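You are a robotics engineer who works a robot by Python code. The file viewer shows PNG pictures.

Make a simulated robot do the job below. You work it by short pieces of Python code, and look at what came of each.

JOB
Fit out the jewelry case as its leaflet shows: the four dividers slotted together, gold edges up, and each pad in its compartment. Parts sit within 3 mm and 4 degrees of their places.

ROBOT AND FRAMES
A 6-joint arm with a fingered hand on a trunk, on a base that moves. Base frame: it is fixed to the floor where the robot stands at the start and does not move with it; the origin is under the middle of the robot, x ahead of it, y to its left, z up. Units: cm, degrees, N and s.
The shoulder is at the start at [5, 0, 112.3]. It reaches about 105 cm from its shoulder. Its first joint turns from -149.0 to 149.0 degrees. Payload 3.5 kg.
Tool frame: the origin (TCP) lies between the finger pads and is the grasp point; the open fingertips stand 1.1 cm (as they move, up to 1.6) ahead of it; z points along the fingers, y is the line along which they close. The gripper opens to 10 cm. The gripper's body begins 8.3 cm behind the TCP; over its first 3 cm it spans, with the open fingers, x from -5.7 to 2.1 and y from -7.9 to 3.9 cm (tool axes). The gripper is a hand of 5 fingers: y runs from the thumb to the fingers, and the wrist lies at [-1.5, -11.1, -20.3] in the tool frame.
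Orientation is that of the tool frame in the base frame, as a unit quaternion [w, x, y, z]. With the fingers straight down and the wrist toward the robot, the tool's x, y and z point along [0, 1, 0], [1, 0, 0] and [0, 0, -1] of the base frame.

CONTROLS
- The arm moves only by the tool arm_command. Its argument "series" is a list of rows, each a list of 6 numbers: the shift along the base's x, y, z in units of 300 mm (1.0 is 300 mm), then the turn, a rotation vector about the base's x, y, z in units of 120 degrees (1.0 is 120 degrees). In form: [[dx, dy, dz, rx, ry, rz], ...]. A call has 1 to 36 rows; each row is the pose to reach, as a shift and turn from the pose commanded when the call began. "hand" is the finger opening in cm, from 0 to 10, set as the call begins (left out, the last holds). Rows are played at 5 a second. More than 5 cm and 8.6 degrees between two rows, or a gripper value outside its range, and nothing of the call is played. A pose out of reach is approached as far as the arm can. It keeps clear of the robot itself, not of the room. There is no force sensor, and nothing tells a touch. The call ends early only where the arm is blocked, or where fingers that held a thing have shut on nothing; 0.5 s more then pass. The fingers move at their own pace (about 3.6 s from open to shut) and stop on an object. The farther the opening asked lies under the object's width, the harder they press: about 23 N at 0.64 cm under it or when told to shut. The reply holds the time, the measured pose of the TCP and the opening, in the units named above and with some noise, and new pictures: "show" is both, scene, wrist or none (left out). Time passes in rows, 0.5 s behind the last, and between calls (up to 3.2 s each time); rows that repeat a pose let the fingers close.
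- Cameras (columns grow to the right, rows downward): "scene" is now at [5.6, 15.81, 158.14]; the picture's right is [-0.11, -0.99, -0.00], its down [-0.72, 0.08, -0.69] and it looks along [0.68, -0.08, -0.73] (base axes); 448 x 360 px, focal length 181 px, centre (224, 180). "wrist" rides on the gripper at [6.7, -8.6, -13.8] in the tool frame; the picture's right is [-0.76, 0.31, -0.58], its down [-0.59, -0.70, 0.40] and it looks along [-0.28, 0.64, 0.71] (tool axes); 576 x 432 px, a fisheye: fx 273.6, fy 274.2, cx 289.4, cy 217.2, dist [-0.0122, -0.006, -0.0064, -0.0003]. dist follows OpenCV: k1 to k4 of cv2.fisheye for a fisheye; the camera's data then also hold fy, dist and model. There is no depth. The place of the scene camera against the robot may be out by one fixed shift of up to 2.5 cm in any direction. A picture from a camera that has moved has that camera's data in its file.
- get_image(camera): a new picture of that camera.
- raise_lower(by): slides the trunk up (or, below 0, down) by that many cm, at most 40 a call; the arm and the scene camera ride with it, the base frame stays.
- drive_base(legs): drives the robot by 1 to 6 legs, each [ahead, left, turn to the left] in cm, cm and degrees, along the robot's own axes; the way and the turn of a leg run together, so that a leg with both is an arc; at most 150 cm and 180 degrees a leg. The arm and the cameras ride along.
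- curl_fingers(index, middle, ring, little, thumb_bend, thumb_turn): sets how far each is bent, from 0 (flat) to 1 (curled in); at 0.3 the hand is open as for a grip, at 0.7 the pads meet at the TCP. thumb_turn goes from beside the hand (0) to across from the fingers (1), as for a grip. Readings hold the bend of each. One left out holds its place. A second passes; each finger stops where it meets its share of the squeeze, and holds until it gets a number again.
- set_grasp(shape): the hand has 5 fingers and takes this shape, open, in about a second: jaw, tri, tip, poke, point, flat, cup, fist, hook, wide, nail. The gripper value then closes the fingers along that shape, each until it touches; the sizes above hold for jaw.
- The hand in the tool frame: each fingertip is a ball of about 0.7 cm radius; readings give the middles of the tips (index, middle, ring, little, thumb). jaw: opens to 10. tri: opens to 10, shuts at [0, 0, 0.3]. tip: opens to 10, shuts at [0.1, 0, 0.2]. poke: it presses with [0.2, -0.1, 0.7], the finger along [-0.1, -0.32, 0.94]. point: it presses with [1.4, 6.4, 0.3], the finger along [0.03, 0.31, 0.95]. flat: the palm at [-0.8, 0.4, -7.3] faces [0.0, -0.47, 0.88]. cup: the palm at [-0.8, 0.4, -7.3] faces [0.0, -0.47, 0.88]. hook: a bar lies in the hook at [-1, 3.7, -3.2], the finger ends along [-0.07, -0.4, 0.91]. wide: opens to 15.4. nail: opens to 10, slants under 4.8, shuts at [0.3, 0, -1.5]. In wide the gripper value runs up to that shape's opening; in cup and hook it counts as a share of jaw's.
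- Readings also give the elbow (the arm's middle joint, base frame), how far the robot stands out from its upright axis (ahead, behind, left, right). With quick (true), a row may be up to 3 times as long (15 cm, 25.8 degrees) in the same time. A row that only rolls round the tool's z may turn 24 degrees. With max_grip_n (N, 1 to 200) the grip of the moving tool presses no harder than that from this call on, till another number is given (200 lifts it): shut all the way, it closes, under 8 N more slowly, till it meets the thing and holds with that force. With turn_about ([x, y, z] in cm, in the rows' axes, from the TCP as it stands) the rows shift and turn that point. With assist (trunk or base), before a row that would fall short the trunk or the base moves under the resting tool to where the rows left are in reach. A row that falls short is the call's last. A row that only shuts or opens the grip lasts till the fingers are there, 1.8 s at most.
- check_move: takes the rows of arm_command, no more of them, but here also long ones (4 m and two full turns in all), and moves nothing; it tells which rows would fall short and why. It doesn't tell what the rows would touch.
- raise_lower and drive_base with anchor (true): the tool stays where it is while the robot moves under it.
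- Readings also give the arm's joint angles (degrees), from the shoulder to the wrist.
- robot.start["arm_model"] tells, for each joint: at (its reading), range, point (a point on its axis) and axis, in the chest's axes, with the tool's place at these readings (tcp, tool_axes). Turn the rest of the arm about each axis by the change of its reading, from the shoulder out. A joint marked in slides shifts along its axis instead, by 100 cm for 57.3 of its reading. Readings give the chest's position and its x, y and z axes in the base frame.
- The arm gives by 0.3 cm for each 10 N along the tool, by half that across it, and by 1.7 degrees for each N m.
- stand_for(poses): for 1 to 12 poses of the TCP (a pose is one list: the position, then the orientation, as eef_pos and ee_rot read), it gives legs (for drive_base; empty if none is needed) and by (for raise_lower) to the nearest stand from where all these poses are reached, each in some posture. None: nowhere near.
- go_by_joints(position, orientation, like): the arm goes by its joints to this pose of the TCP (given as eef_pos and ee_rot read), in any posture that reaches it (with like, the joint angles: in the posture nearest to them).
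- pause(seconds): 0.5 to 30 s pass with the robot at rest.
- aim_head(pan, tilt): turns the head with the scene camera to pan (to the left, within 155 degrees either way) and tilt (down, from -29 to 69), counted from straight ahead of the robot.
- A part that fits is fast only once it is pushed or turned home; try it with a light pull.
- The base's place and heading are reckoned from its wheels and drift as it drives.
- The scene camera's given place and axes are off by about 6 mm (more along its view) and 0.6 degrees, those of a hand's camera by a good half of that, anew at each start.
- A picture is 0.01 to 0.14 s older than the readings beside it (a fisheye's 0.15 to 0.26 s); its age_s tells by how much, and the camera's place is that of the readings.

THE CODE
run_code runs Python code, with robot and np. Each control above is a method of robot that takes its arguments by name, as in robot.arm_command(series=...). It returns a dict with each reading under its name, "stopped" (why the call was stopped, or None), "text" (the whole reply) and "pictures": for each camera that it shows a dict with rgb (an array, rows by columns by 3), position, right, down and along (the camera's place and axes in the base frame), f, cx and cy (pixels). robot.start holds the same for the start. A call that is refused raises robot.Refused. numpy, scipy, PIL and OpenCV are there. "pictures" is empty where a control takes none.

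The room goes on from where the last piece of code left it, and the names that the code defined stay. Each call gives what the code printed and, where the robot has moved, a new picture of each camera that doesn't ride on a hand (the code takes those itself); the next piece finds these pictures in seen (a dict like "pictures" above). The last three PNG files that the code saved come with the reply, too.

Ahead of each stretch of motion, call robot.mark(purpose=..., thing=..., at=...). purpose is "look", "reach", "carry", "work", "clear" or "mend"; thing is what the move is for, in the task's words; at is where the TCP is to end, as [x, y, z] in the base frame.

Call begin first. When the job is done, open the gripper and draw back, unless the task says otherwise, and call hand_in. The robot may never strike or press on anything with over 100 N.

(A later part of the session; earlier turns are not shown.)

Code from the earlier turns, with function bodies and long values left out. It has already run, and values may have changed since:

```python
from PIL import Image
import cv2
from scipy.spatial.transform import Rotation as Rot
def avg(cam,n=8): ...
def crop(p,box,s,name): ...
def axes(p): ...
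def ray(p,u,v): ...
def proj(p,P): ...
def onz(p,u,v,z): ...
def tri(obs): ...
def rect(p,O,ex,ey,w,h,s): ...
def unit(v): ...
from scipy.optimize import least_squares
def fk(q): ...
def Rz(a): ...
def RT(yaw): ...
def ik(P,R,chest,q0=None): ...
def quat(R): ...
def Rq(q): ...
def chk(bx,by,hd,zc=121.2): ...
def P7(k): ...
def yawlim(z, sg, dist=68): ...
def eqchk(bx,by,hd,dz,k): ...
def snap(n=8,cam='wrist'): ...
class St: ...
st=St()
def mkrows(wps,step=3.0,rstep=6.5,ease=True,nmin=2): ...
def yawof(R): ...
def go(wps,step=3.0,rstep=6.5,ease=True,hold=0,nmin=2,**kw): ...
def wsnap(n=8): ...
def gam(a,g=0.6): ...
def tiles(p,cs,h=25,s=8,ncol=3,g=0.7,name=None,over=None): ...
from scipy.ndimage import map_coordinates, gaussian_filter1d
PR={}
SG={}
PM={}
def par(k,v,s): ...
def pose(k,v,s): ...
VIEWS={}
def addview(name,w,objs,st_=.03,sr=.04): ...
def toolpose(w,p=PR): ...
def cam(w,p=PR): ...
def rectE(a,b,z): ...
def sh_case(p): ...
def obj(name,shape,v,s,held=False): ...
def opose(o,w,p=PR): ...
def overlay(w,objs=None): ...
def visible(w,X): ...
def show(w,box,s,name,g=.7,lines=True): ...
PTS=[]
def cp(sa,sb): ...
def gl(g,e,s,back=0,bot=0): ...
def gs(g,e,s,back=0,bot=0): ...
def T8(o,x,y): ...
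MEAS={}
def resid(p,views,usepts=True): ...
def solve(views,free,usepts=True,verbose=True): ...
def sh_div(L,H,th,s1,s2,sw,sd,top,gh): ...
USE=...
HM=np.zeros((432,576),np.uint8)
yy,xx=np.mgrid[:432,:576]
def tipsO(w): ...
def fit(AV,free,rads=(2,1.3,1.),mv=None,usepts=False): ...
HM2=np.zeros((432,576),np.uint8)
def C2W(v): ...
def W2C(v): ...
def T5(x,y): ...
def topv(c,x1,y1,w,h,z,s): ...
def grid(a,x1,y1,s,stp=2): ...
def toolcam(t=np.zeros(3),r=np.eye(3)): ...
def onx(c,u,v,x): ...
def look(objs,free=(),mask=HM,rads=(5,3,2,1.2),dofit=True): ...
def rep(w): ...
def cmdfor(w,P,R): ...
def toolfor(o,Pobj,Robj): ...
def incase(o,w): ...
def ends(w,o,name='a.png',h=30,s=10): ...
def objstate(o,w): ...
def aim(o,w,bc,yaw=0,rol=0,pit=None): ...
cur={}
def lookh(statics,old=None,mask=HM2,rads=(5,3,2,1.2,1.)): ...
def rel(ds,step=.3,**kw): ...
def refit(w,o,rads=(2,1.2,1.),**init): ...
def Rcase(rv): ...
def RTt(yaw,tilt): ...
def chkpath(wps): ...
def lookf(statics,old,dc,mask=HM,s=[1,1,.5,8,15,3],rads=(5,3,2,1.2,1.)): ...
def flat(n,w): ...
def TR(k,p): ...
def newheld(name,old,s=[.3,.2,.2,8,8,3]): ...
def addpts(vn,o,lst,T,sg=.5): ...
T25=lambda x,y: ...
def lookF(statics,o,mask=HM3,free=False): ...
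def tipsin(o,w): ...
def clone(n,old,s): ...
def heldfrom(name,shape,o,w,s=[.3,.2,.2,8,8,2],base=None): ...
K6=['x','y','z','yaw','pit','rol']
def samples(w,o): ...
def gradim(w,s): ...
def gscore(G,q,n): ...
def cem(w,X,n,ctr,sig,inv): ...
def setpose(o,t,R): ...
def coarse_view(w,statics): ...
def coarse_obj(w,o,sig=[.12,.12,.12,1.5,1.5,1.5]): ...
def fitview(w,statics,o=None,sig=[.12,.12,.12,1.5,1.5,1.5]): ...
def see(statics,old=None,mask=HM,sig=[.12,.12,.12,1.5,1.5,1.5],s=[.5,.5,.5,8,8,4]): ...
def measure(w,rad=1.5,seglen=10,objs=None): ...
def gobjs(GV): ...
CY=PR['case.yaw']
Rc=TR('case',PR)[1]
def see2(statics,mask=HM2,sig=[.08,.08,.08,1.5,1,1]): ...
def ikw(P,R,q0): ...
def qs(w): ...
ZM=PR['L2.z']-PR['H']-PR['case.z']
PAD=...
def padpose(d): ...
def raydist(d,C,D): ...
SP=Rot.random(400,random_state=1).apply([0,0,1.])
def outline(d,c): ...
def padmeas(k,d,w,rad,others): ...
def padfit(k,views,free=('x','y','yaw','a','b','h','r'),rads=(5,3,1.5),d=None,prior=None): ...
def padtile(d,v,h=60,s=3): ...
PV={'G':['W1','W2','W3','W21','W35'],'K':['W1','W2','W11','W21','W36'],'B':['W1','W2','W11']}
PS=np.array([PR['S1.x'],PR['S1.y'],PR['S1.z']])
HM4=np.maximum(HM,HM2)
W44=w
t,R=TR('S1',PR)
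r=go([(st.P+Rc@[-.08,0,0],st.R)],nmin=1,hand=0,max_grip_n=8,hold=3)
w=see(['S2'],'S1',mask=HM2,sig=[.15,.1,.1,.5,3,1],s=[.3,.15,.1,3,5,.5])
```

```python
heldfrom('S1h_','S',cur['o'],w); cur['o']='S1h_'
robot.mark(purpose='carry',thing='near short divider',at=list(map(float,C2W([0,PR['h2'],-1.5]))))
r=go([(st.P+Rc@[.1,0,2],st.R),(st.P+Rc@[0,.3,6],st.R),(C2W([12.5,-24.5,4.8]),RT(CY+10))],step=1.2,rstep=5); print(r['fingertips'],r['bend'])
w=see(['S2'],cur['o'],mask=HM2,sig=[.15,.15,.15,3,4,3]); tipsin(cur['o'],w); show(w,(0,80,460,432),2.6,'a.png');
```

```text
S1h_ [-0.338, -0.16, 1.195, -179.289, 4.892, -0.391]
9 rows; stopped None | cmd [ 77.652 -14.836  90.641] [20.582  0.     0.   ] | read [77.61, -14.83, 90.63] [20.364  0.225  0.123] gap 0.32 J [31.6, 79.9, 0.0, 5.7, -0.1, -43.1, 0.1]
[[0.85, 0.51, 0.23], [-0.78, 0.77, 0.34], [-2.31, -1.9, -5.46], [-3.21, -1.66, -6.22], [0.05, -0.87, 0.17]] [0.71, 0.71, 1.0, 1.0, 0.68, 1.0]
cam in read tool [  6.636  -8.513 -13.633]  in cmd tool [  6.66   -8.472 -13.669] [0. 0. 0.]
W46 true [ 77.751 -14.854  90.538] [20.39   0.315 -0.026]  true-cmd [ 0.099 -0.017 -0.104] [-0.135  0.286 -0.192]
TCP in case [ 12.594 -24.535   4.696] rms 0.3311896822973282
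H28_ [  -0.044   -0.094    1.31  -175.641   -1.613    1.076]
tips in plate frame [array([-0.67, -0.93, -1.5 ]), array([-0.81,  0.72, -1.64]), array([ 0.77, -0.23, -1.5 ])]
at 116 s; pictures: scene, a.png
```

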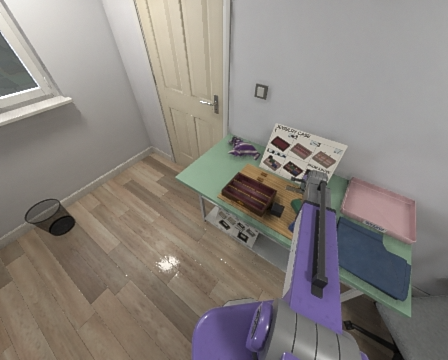

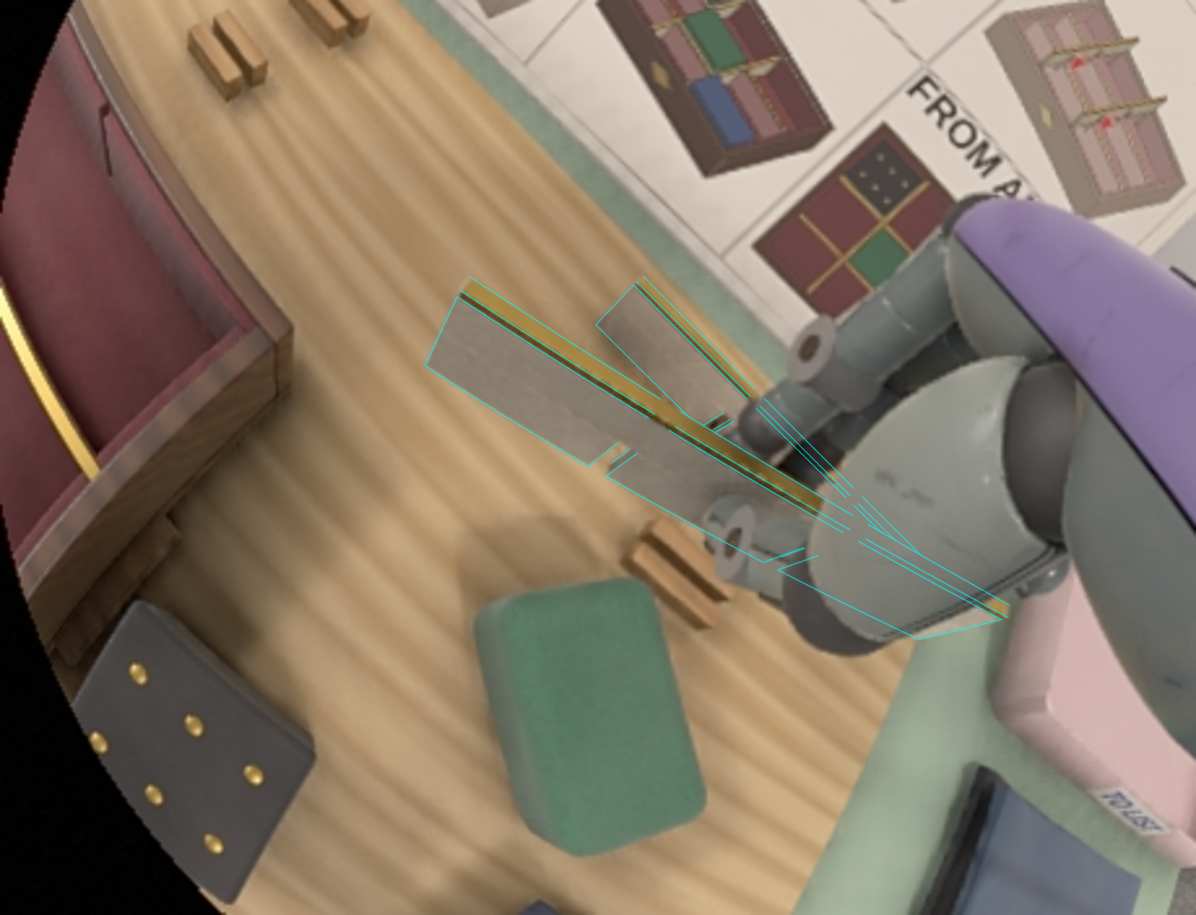

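```python
HM5=np.zeros((432,576),np.uint8)
cv2.fillPoly(HM5,[np.array([(575,215),(525,235),(455,178),(385,150),(355,153),(325,185),(300,200),(283,228),(270,250),(264,275),(270,302),(295,314),(305,331),(331,335),(352,325),(380,313),(388,311),(400,311),(412,300),(462,380),(465,431),(575,431)])],1); HM5[np.hypot(xx-289.4,yy-217.2)>287]=1
w['mask']=HM5; refit(w,cur['o'],rads=(1.5,1))
Pt,Rt=toolfor(cur['o'],C2W([0,PR['h2'],PR['H']+.8]),Rc@Rz(-90)); Pt=Pt-[0.03,-.27,0]; print(Pt,yawof(Rt))
r=go([(C2W([5,-8,5]),RT(CY+52)),(Pt+Rc@[.3,-1.2,.9],Rz(-4)@Rt),(Pt,Rt)],step=2.5,rstep=7); print(r['fingertips'],r['bend'])
w=see(['case','LB','LF'],cur['o'],mask=HM5,sig=[.15,.15,.15,3,3,3]); incase(cur['o'],w); show(w,(0,30,480,432),2.5,'a.png'); ends(w,cur['o'],'b.png')
```

```text
rms 0.3317306935812581 pose [  -0.046   -0.092    1.314 -175.658   -1.611    1.123]
in case: top centre [ 12.572 -24.632   6.01 ] ypr [-165.85    -1.934    1.121] bottom ends [ 14.506 -32.774   2.614] [ 10.438 -16.684   2.289]
[59.638 13.011 88.89 ] [96.208 -1.519  1.234]
15 rows; stopped None | cmd [59.638 13.011 88.89 ] [96.208 -1.519  1.234] | read [59.5, 13.14, 88.86] [96.06  -1.459  1.53 ] gap 0.29 J [11.3, 79.2, 0.0, 9.8, 36.6, -61.4, -67.7]
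[[0.74, 0.39, 0.05], [-0.9, 0.74, 0.28], [-2.31, -1.9, -5.46], [-3.21, -1.66, -6.22], [-0.17, -0.99, 0.21]] [0.71, 0.7, 1.0, 1.0, 0.68, 1.0]
cam in read tool [  6.627  -8.758 -13.765]  in cmd tool [  6.702  -8.585 -13.771] [0. 0. 0.]
W47 true [59.663 12.76  88.916] [95.489 -1.039  1.347]  true-cmd [ 0.025 -0.25   0.026] [-0.489  0.063 -0.717]
TCP in case [-0.116  5.931  3.078] rms 0.6382825219903892
H29_ [  -0.223   -0.19     1.414 -172.629    0.624   -1.389]
in case: top centre [0.085 5.664 4.482] ypr [-87.736   1.83   -2.599] bottom ends [8.203 6.111 0.551] [-8.365  5.432  1.303]
at 119 s; pictures: scene, a.png, b.png
```

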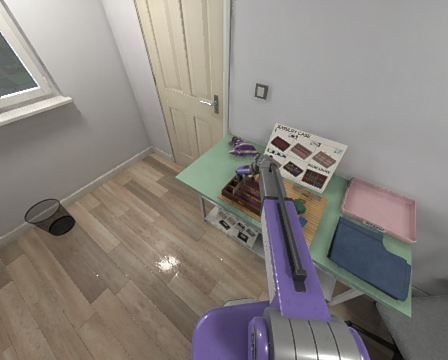

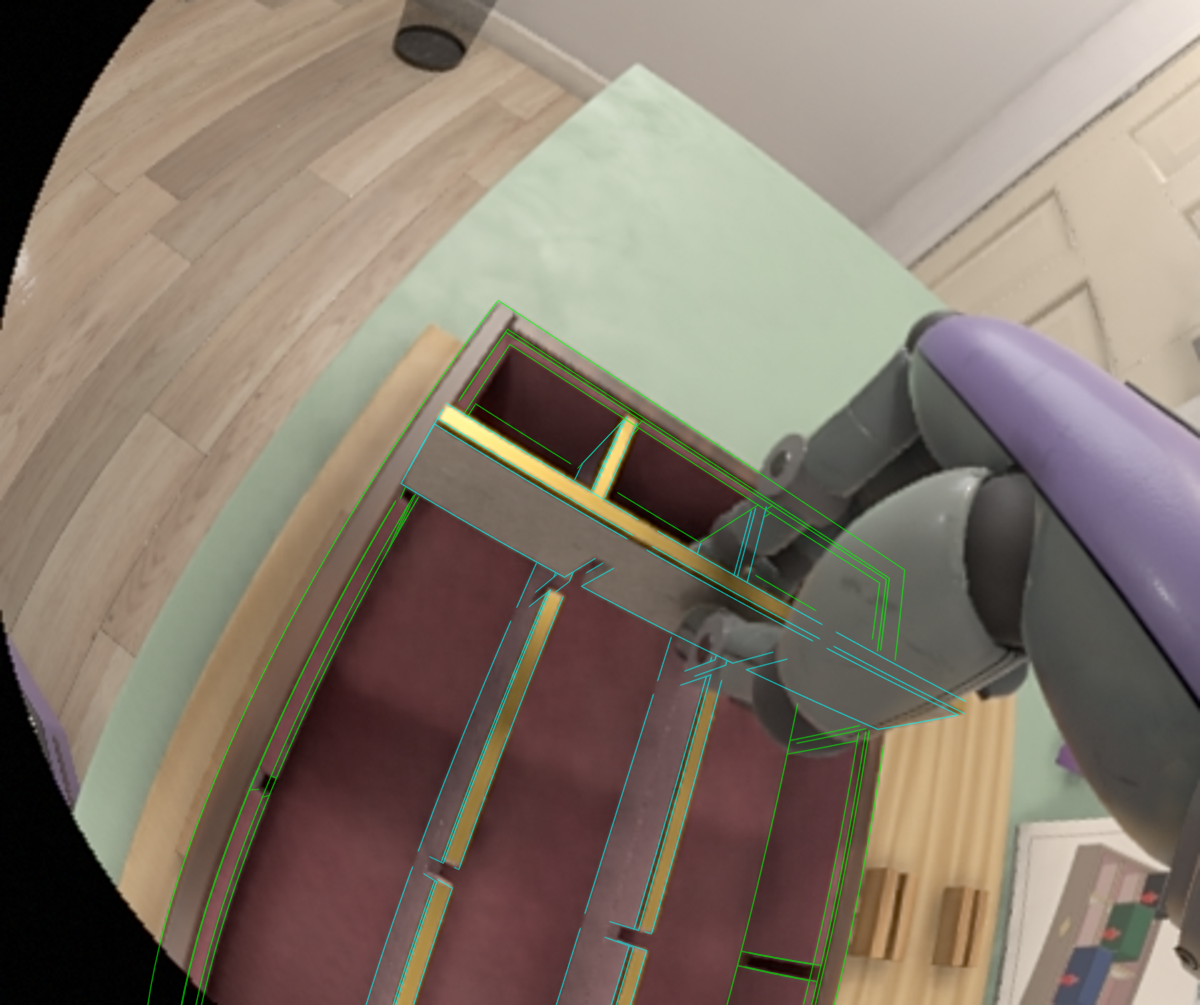

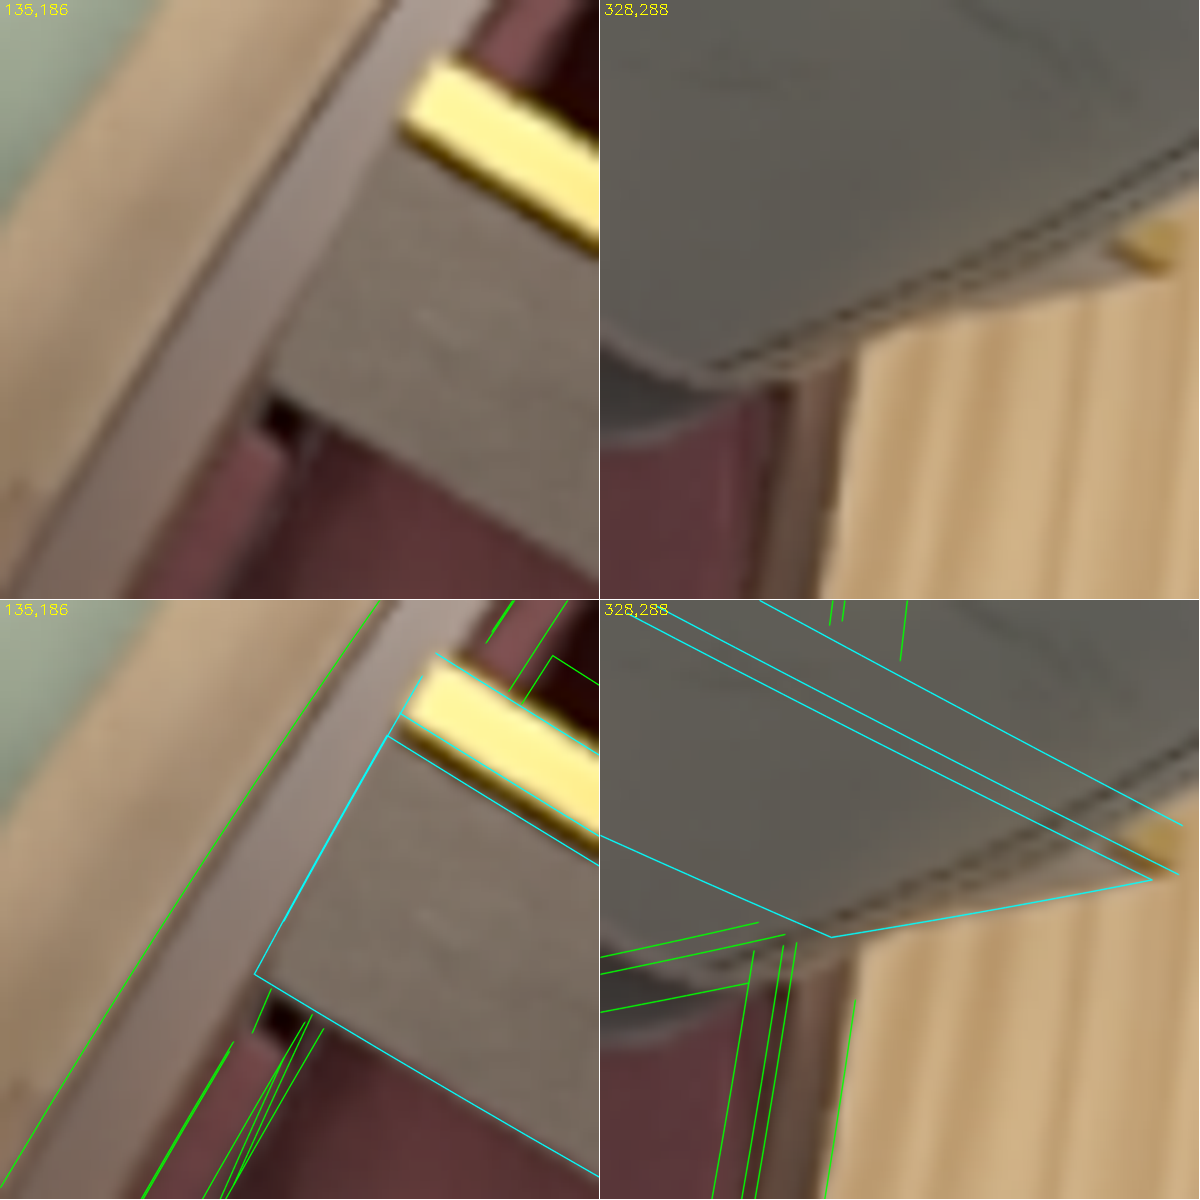

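```python
W47=w; W46=VIEWS['W46']; cs=[(171,208),(233,260),(374,318)]
rows_=[]
for w_ in (W46,W47):
    c,O=overlay(w_,[w_['objs'][-1]]); rows_+=[tiles(c,cs,h=22,s=9),tiles(c,cs,h=22,s=9,over=O)]
Image.fromarray(np.vstack(rows_[:2])).save('a.png'); Image.fromarray(np.vstack(rows_[2:])).save('b.png')
solve(['W47'],['W47',cur['o']])
m=MEAS['W47'][cur['o']]; print([(int(i),round(float(o),1),round(float(s),1)) for i,o,s in zip(m['i'],m['off'],m['sig'])])
```

```text
rms 0.6382826666341581 305
H29_ [  -0.223   -0.19     1.414 -172.629    0.624   -1.389] +- [0.03  0.021 0.053 0.21  0.264 0.511]
W47 [ 0.013 -0.157  0.1   -0.491 -0.224 -0.398] +- [0.006 0.014 0.009 0.03  0.063 0.092]

[(0, 0.1, 0.8), (0, 0.1, 0.8), (0, 0.1, 0.8), (0, 0.1, 0.8), (0, 0.1, 0.8), (0, 0.1, 0.3), (0, 0.0, 0.3), (0, 0.1, 0.4), (0, -0.0, 0.3), (15, 0.1, 0.8), (15, 0.0, 0.8), (15, -0.0, 0.8), (15, -0.0, 0.8), (15, -0.1, 0.8), (15, -0.1, 0.3), (15, -0.1, 0.3), (15, -0.1, 0.3), (15, -0.2, 0.3), (18, 0.1, 0.4), (18, 0.1, 0.4), (18, 0.0, 0.4), (18, 0.1, 0.4), (18, 0.0, 0.4), (18, 0.1, 0.4), (18, 0.0, 0.4), (18, -0.0, 0.4), (18, 0.0, 0.4), (21, -0.0, 0.4), (21, -0.2, 0.4), (21, -0.0, 0.4), (21, 0.0, 0.4), (21, 0.1, 0.4), (21, -0.0, 0.4), (21, -0.0, 0.4), (22, -0.0, 0.4), (22, 0.1, 0.4), (22, 0.1, 0.4), (9, -0.8, 0.4), (9, 0.3, 0.5), (9, 0.0, 0.5), (9, 0.0, 0.5), (9, 0.4, 0.5), (25, -0.0, 0.4), (25, -0.0, 0.4), (26, 0.3, 0.4), (26, -0.4, 0.4), (12, 0.2, 0.4), (27, -0.1, 0.5)]
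at 119 s; pictures: a.png, b.png
```

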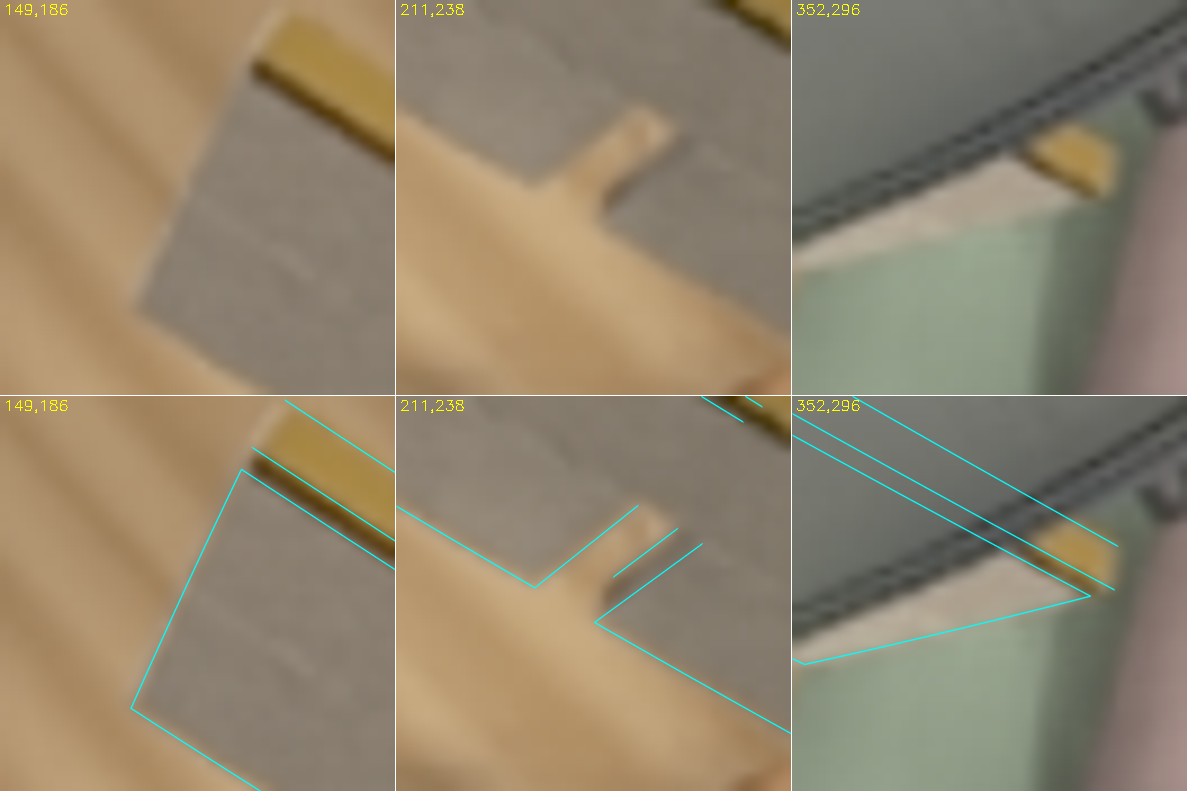

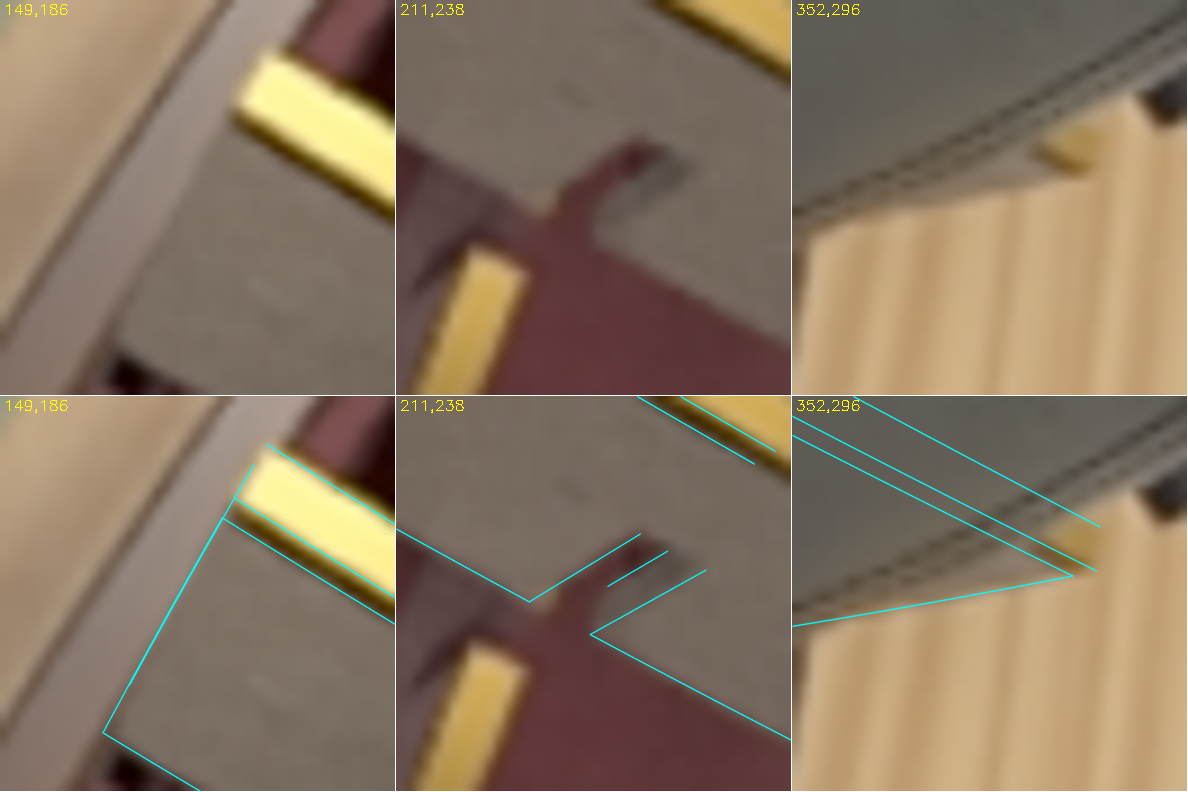

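```python
par('ssd',1.8,.2); PTS.clear()
def spts(vn,o,nt,ft,bn,rt,sl,s=9,o1=(149,186),o2=(211,238),o3=(352,296),sg=1,g='g1'):
    A=lambda o_,q:(o_[0]+q[0]/s,o_[1]+q[1]/s)
    for f,uv in [(lambda p:(sg*.2,-sg*p['SL'],0),A(o1,nt)),(lambda p:(-sg*.2,-sg*p['SL'],0),A(o1,ft)),(lambda p:(sg*.2,-sg*p['SL'],-p['H']),A(o1,bn)),(lambda p:(sg*.2,sg*p['SL'],0),A(o3,rt)),(lambda p:(sg*.2,p[g],-p['ssd']),A(o2,sl))]: PTS.append((vn,o,f,*uv,.25))
o46=W46['objs'][-1]; o47=cur['o']
spts('W46',o46,(254,57),(287,12),(134,311),(316,191),(268.5,123))
spts('W47',o47,(235,102),(270,51),(112,345),(301,168),(272,151.5))
W45=VIEWS['W45']; V_=['W1','W2','W4','W44','W45','W46','W47']
for rad in(1.3,1.):
    for v in V_: measure(VIEWS[v],rad)
    solve(V_,['SL','ssd','S1','S2',W45['objs'][-1],o46,o47,'LF','LB','W44','W45','W46','W47'],verbose=rad==1)
incase(o47,W47); incase('LF',W47); incase('LB',W47)
```

```text
rms 0.6753726073016717 1519
S1 [ 79.644 -17.174  84.679 190.65    0.037  -0.011] +- [0.025 0.035 0.043 0.091 0.247 0.095]
S2 [ 85.495 -16.082  84.777  10.587  -0.108  -0.039] +- [0.032 0.033 0.043 0.129 0.265 0.096]
LB [62.875  7.307 85.689 10.657 -0.599  0.003] +- [0.073 0.022 0.13  0.139 0.332 0.099]
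LF [57.583  6.411 85.461 10.404 -0.297 -0.699] +- [0.037 0.027 0.15  0.196 0.254 0.861]
W44 [ 0.172  0.127 -0.006  0.24   0.177 -0.006] +- [0.036 0.045 0.058 0.167 0.191 0.236]
H27_ [ 79.434 -17.22   84.712 190.81    4.616  -0.147] +- [0.06  0.046 0.064 0.259 0.4   0.322]
W45 [ 0.139  0.182  0.008 -0.012  0.066  0.071] +- [0.065 0.043 0.06  0.234 0.264 0.211]
H28_ [   0.023   -0.097    1.193 -175.883   -1.908    1.363] +- [0.028 0.014 0.043 0.136 0.209 0.211]
W46 [ 0.103  0.105  0.057  0.017 -0.01   0.004] +- [0.15  0.075 0.166 0.266 0.28  0.272]
H29_ [  -0.082   -0.19     1.205 -173.112   -0.2     -0.372] +- [0.028 0.013 0.045 0.143 0.217 0.222]
W47 [-0.002 -0.143  0.102 -0.487 -0.359 -0.48 ] +- [0.011 0.02  0.014 0.04  0.111 0.158]
SL=8.314(0.016) ssd=1.783(0.025)
in case: top centre [0.078 5.827 4.279] ypr [-88.196   0.885  -1.478] bottom ends [8.291 6.144 0.505] [-8.322  5.614  0.934]
in case: top centre [-3.327  0.072 -0.377] ypr [-0.178 -0.29  -0.697] bottom ends [-3.27  12.304 -4.087] [ -3.348 -12.247  -3.789]
in case: top centre [ 2.04  -0.019 -0.15 ] ypr [ 0.076 -0.592  0.006] bottom ends [ 2.06  12.257 -3.71 ] [  2.093 -12.295  -3.712]
at 119 s; pictures: none, as the robot has not moved
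```

```python
for k in('LB','LF'): PR[k+'.z']=PM[k+'.z']=PR['case.z']-.3; SG[k+'.z']=.03; PR[k+'.rol']=PM[k+'.rol']=0; SG[k+'.rol']=.05
for rad in(1.5,1.):
    for v in('W43','W47'): measure(VIEWS[v],rad)
    solve(['W43','W47'],['LF','LB','W43','W47'],verbose=False)
incase('LF',W47); incase('LB',W47); incase(o47,W47)
def track(pw,po,w,o):
    # carry the corner points over: same offset from the fitted model, refined by template matching on the gold ends
    for (v,oo,f,u,vv,s) in list(PTS):
        if v==pw['name'] and oo==po: PTS.append((w['name'],o,f,u,vv,s))
def same(pw,w,o):
    # shift of the held part's own edges between two pictures
    c=cam(w); t,R=opose(o,w); c0=cam(pw); t0,R0_=opose(pw['objs'][-1],pw); L=PR['SL']
    return np.array([proj(c,t+R@[0,y,z])-proj(c0,t0+R0_@[0,y,z]) for y in(-L,L) for z in(0,-3.5)]).round(1).tolist()
r=go([aim(cur['o'],cur['w'],[0,PR['h2'],.3],-90,0,None)],nmin=3,ease=False)
pw=cur['w']; w=see2(['case','LB','LF'],mask=HM5); print(same(pw,w,cur['o']))
def stiles(w,name='a.png',cs=[(171,208),(233,260),(374,318)]):
    c,O=overlay(w); Image.fromarray(np.vstack([tiles(c,cs,h=22,s=9),tiles(c,cs,h=22,s=9,over=O)])).save(name)
stiles(w)
```

```text
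in case: top centre [-3.327  0.043 -0.346] ypr [-0.056 -0.186 -0.018] bottom ends [-3.304 12.319 -3.911] [ -3.328 -12.234  -3.903]
in case: top centre [ 2.157 -0.025 -0.347] ypr [-0.058 -0.217 -0.002] bottom ends [ 2.183 12.252 -3.909] [  2.158 -12.301  -3.908]
in case: top centre [0.086 5.818 4.288] ypr [-88.204   0.899  -1.53 ] bottom ends [8.296 6.135 0.507] [-8.317  5.607  0.951]
3 rows; stopped None | cmd [59.598 12.956 88.458] [94.43  -1.684 -0.287] | read [59.65, 12.94, 88.41] [94.594 -1.699 -0.527] gap 0.29 J [10.9, 78.6, 0.0, 9.3, 35.7, -58.4, -67.3]
cam in read tool [  6.757  -8.482 -13.87 ]  in cmd tool [  6.738  -8.526 -13.793] [0. 0. 0.]
W48 true [59.554 12.787 88.297] [94.668 -1.213 -0.425]  true-cmd [-0.043 -0.169 -0.16 ] [-0.458 -0.175  0.235]
rms 0.5627564168246288 in hand [  -0.243   -0.177    1.429 -172.529    0.798   -1.708] tips [[0.74, 0.39, 0.05], [-0.9, 0.74, 0.28], [-0.17, -0.99, 0.21]]
in case: top centre [-0.08   5.688  3.884] ypr [-88.433   1.948  -1.136] bottom ends [8.155 6.04  0.161] [-8.463  5.574  0.49 ]
[[-0.6, -0.6], [-1.6, -1.2], [-0.0, 0.6], [-0.7, -0.4]]
at 120 s; pictures: scene, a.png
```

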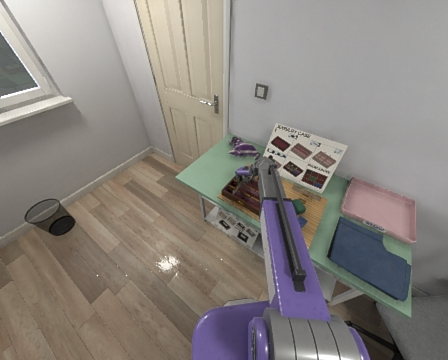

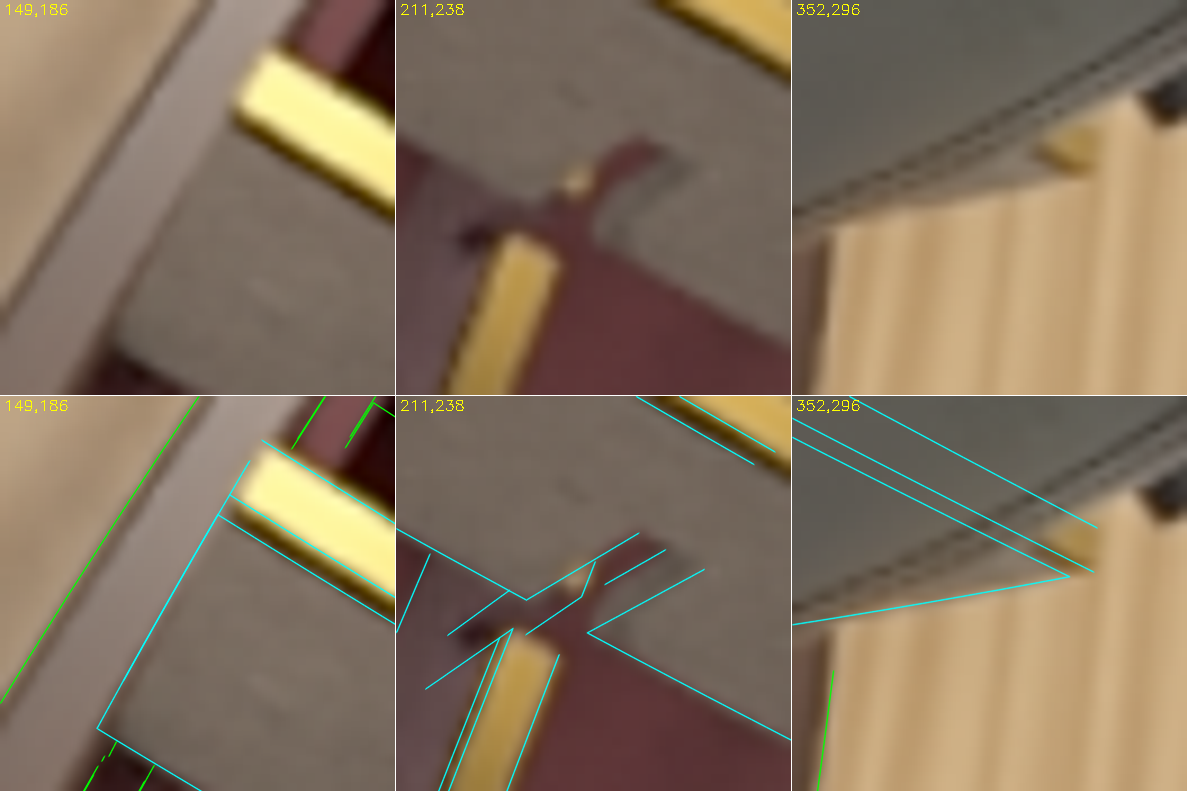

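```python
USE['S']=[u for u in USE['L'] if not(u[0]=='far' and u[1]!=10)]
W48=w
for rad in(1.3,1.):
    for v in('W46','W47'): measure(VIEWS[v],rad)
    solve(['W46','W47'],[o46,o47,'SL','ssd'],verbose=rad==1)
def keep(o,w):
    for k in K6: PR[w['objs'][-1]+'.'+k]=PR[o+'.'+k]
    incase(w['objs'][-1],w)
keep(o47,W48); stiles(W48,cs=[(165,222),(233,260),(374,318)])
```

```text
rms 0.5790716168695477 381
H28_ [   0.019   -0.078    1.195 -175.995   -1.896    1.532] +- [0.034 0.018 0.051 0.151 0.222 0.236]
H29_ [  -0.098   -0.175    1.226 -173.118   -0.133   -0.372] +- [0.033 0.017 0.052 0.152 0.229 0.238]
SL=8.292(0.021) ssd=1.771(0.023)
in case: top centre [-0.065  5.836  3.684] ypr [-89.032   1.024   0.188] bottom ends [8.236 6.04  0.151] [-8.345  5.76   0.096]
at 120 s; pictures: a.png
```

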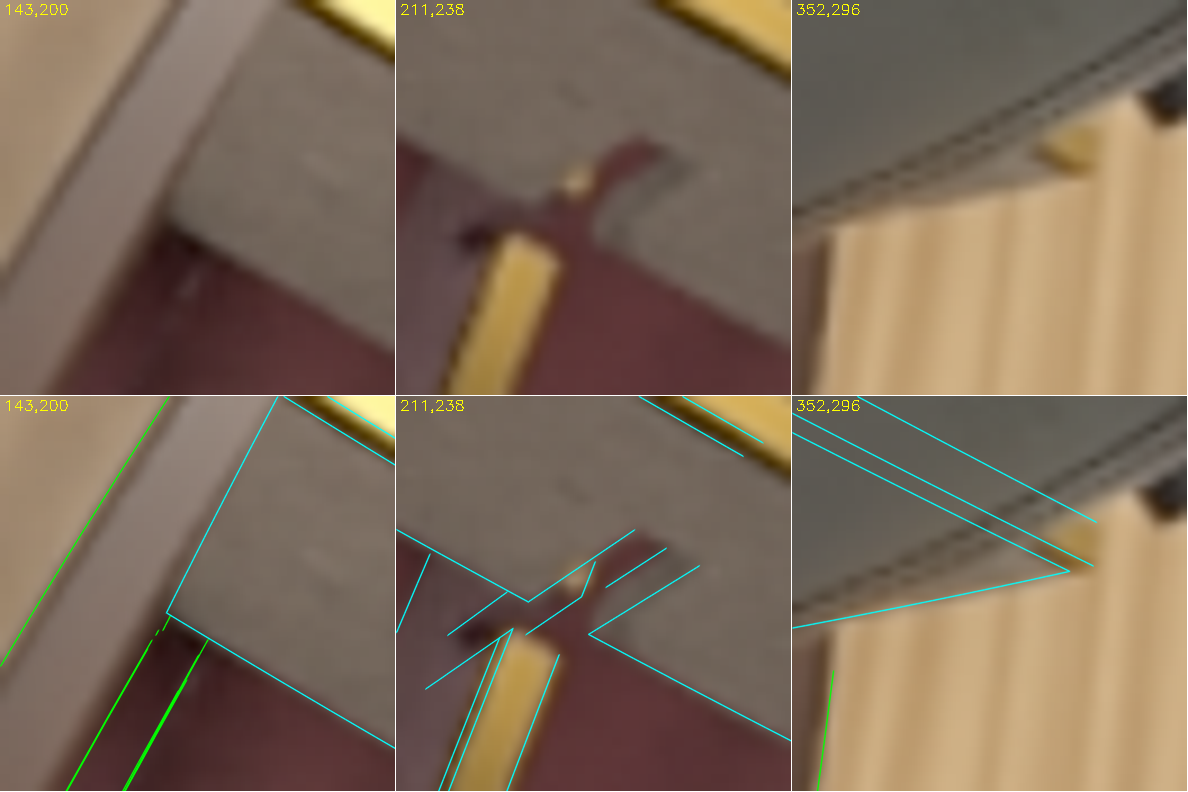

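```python
r=go([aim(cur['o'],cur['w'],[0,PR['h2']+.02,.1],-89.9,0,None)],nmin=2,ease=False)
w=see2(['case','LB','LF'],mask=HM5); keep(o47,w); stiles(w,cs=[(171,208),(233,260),(374,318)])
```

```text
2 rows; stopped None | cmd [59.67  12.912 88.435] [93.56 -1.66 -0.1 ] | read [59.65, 13.02, 88.34] [93.668 -1.837  0.056] gap 0.29 J [11.1, 78.5, 0.0, 9.3, 35.9, -58.0, -66.5]
cam in read tool [  6.552  -8.706 -13.7  ]  in cmd tool [  6.51   -8.654 -13.593] [0. 0. 0.]
W49 true [59.582 12.746 88.312] [94.122 -1.257 -0.312]  true-cmd [-0.088 -0.166 -0.123] [-0.388 -0.238  0.557]
rms 0.5764823474657962 in hand [  -0.145   -0.178    1.327 -171.91    -0.033   -0.469] tips [[0.74, 0.39, 0.05], [-0.9, 0.74, 0.28], [-0.17, -0.99, 0.21]]
in case: top centre [-0.048  5.739  3.798] ypr [-88.369   1.171   0.011] bottom ends [8.239 6.048 0.239] [-8.338  5.576  0.236]
in case: top centre [-0.044  5.788  3.698] ypr [-89.578   1.081   0.082] bottom ends [8.252 5.916 0.15 ] [-8.331  5.795  0.126]
at 121 s; pictures: scene, a.png
```

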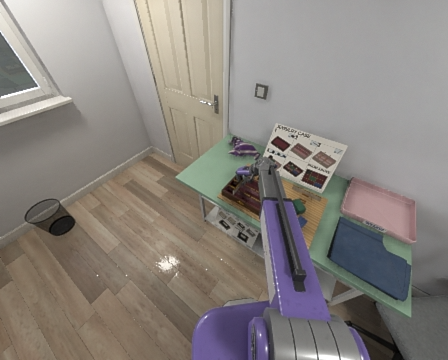

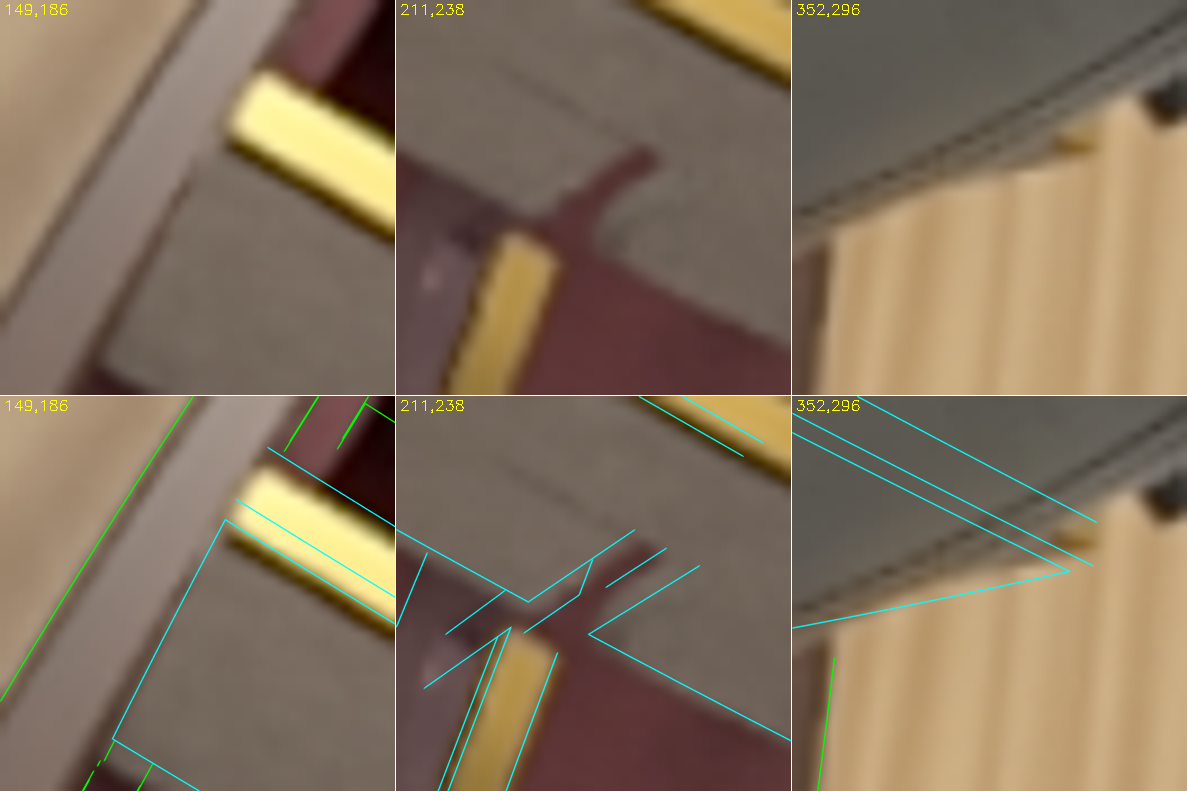

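```python
def cfit(w,*a,**k):
    o=w['objs'][-1]; PTS[:]=[p for p in PTS if p[0]!=w['name']]; spts(w['name'],o,*a,**k); MEAS[w['name']].pop(o,None); solve([w['name']],[o],verbose=False); refit(w,o,rads=(1.3,1.))
cfit(w,(227,122),(262,71),(100,368),(306,141),(274,158)); o49=cur['o']
r=go([aim(cur['o'],cur['w'],[0,PR['h2']+.01,.1],-90,0,None)],nmin=2,ease=False)
w=see2(['case','LB','LF'],mask=HM5); keep(o49,w); stiles(w,cs=[(171,208),(233,260),(374,318)])
```

```text
rms 0.6095277214463313 pose [  -0.074   -0.187    1.262 -171.568   -0.375   -0.601]
in case: top centre [-0.03   5.811  3.735] ypr [-88.031   0.825  -0.113] bottom ends [8.248 6.147 0.158] [-8.325  5.577  0.19 ]
2 rows; stopped None | cmd [59.711 12.894 88.36 ] [91.592 -1.678 -0.212] | read [59.53, 13.01, 88.27] [91.834 -1.833 -0.029] gap 0.29 J [10.9, 78.4, 0.0, 9.2, 35.3, -56.8, -64.6]
cam in read tool [  6.526  -8.62  -13.756]  in cmd tool [  6.622  -8.566 -13.661] [0. 0. 0.]
W50 true [59.67  12.715 88.185] [91.858 -1.489  0.026]  true-cmd [-0.041 -0.179 -0.176] [-0.197  0.232  0.273]
rms 0.5715640902710306 in hand [  -0.139   -0.189    1.313 -171.777    0.027   -0.735] tips [[0.74, 0.39, 0.05], [-0.9, 0.74, 0.28], [-0.17, -0.99, 0.21]]
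in case: top centre [0.044 5.685 3.655] ypr [-90.498   1.506  -0.555] bottom ends [8.302 5.709 0.015] [-8.28   5.849  0.176]
in case: top centre [0.052 5.752 3.606] ypr [-90.291   1.104  -0.415] bottom ends [ 8.318  5.779 -0.015] [-8.265  5.861  0.106]
at 122 s; pictures: scene, a.png
```

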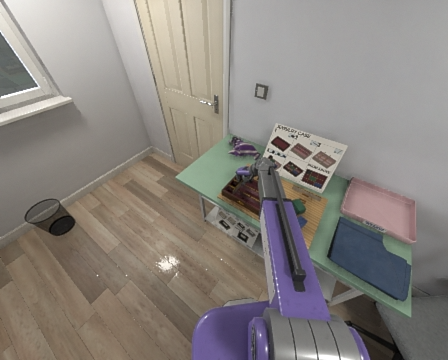

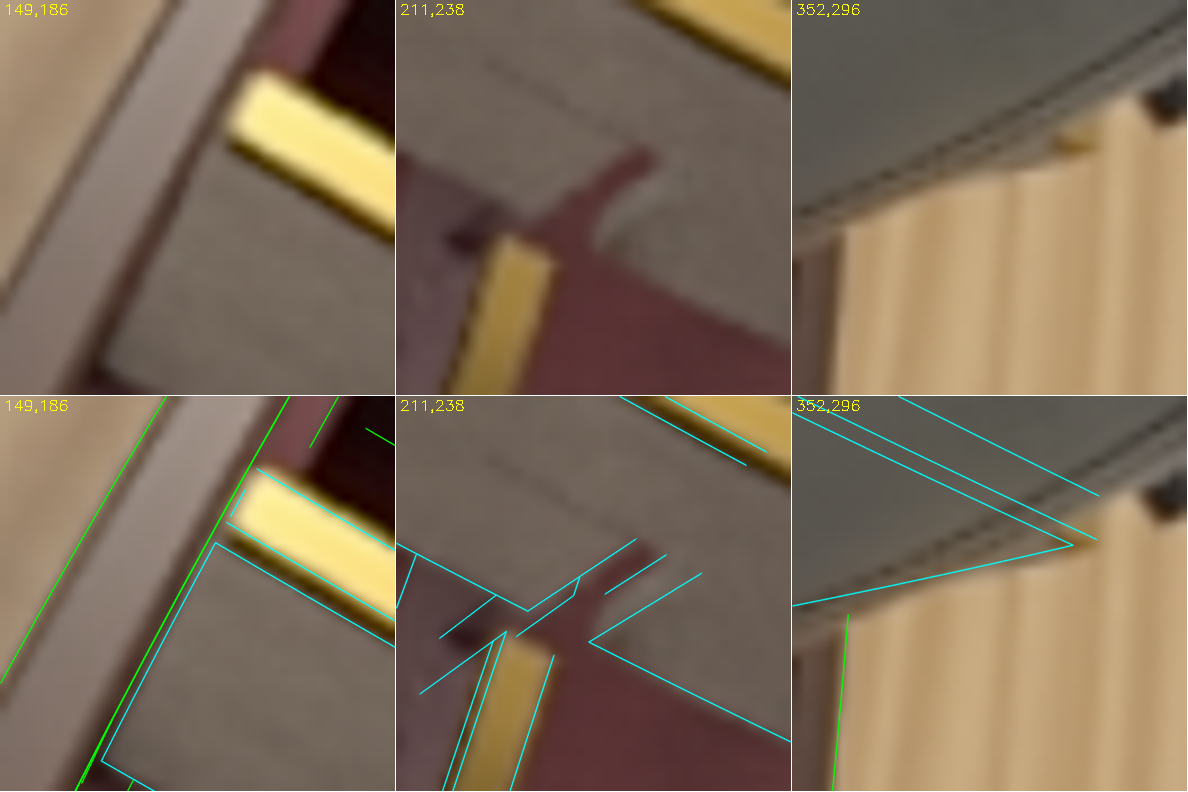

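```python
r=rel([(-0.025,0.015,-.1),(-0.025,0.015,-.85)],step=.2)
w=see2(['case','LB','LF'],mask=HM5); keep(o49,w); stiles(w,cs=[(171,208),(233,260),(374,318)])
```

```text
5 rows; stopped None | cmd [59.683 12.904 87.51 ] [91.592 -1.678 -0.212] | read [59.49, 13.03, 87.63] [91.375 -1.718 -0.021] gap 0.29 J [10.8, 77.7, 0.0, 9.2, 35.3, -56.0, -64.5]
cam in read tool [  6.696  -8.727 -13.63 ]  in cmd tool [  6.875  -8.576 -13.762] [0. 0. 0.]
W51 true [59.614 12.774 87.544] [91.444 -1.409 -0.028]  true-cmd [-0.07  -0.13   0.034] [-0.274  0.177 -0.144]
rms 0.5839310050998374 in hand [  -0.097   -0.188    1.301 -170.177   -0.646    1.542] tips [[0.74, 0.39, 0.05], [-0.9, 0.74, 0.28], [-0.17, -0.99, 0.21]]
in case: top centre [0.003 5.796 3.004] ypr [-89.316   0.74    1.803] bottom ends [ 8.401  5.939 -0.294] [-8.173  5.748 -0.816]
in case: top centre [0.006 5.82  2.965] ypr [-90.706   1.017  -0.373] bottom ends [ 8.274  5.783 -0.649] [-8.308  5.985 -0.541]
at 123 s; pictures: scene, a.png
```

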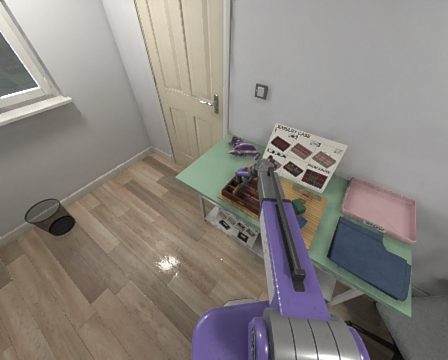

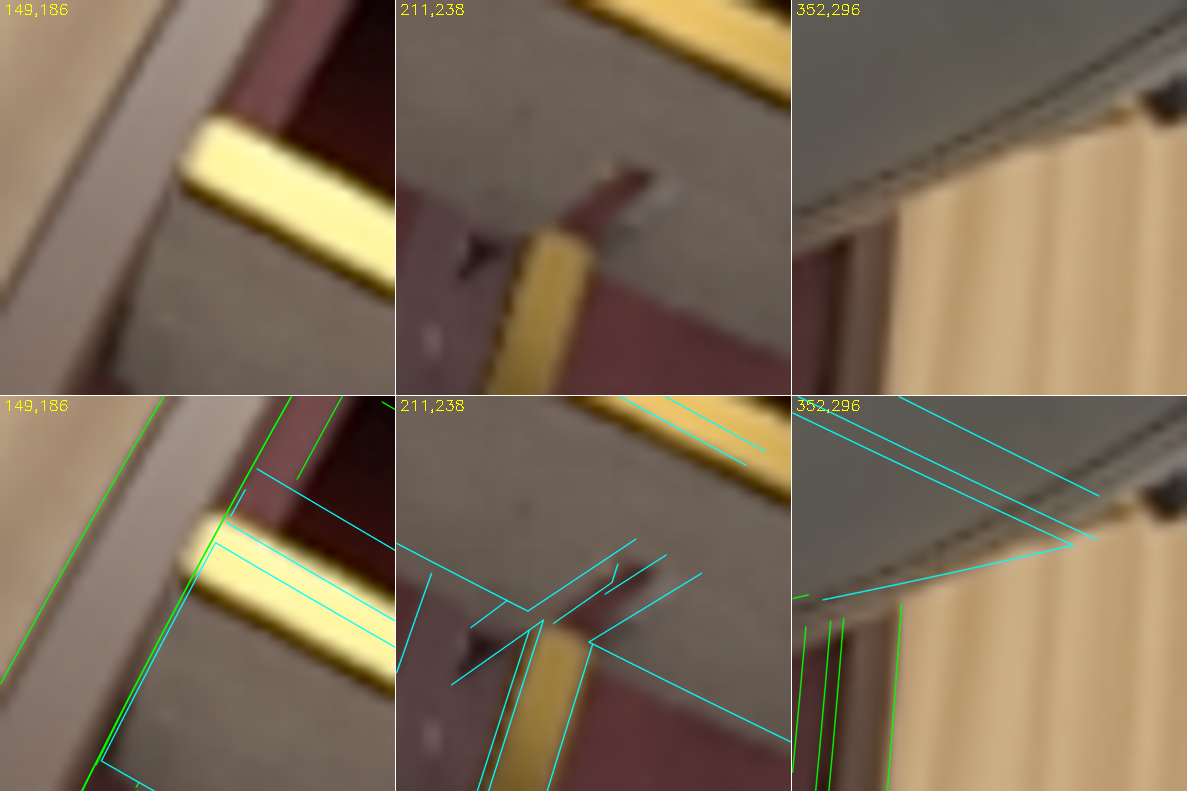

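```python
def cfit2(w,nt,ft,rt,sl,**k):
    o=w['objs'][-1]; PTS[:]=[p for p in PTS if p[0]!=w['name']]; spts(w['name'],o,nt,ft,(0,0),rt or (0,0),sl or (0,0),**k); drop=[2]+([3] if rt is None else [])+([4] if sl is None else []); n0=len(PTS)-5
    PTS[:]=[p for i,p in enumerate(PTS) if i-n0 not in drop]
    for k_ in ('yaw','pit','rol'): SG[o+'.'+k_]=8
    MEAS[w['name']].pop(o,None); solve([w['name']],[o],verbose=False); incase(o,w); refit(w,o,rads=(1.5,1.))
cfit2(w,(180,165),(215,114),(348,108),(272,186)); stiles(w,cs=[(165,215),(233,260),(374,318)]); show(w,(120,130,420,380),4,'b.png');
```

```text
in case: top centre [-0.099  5.688  3.285] ypr [-88.592  -0.883   0.98 ] bottom ends [ 8.251  5.84  -0.133] [-8.325  5.429 -0.417]
rms 0.6402991476301347 pose [  -0.26    -0.112    1.584 -169.605   -0.03     0.741]
in case: top centre [-0.099  5.639  3.283] ypr [-88.738   1.363   1.018] bottom ends [ 8.251  5.904 -0.13 ] [-8.326  5.546 -0.424]
at 123 s; pictures: a.png, b.png
```

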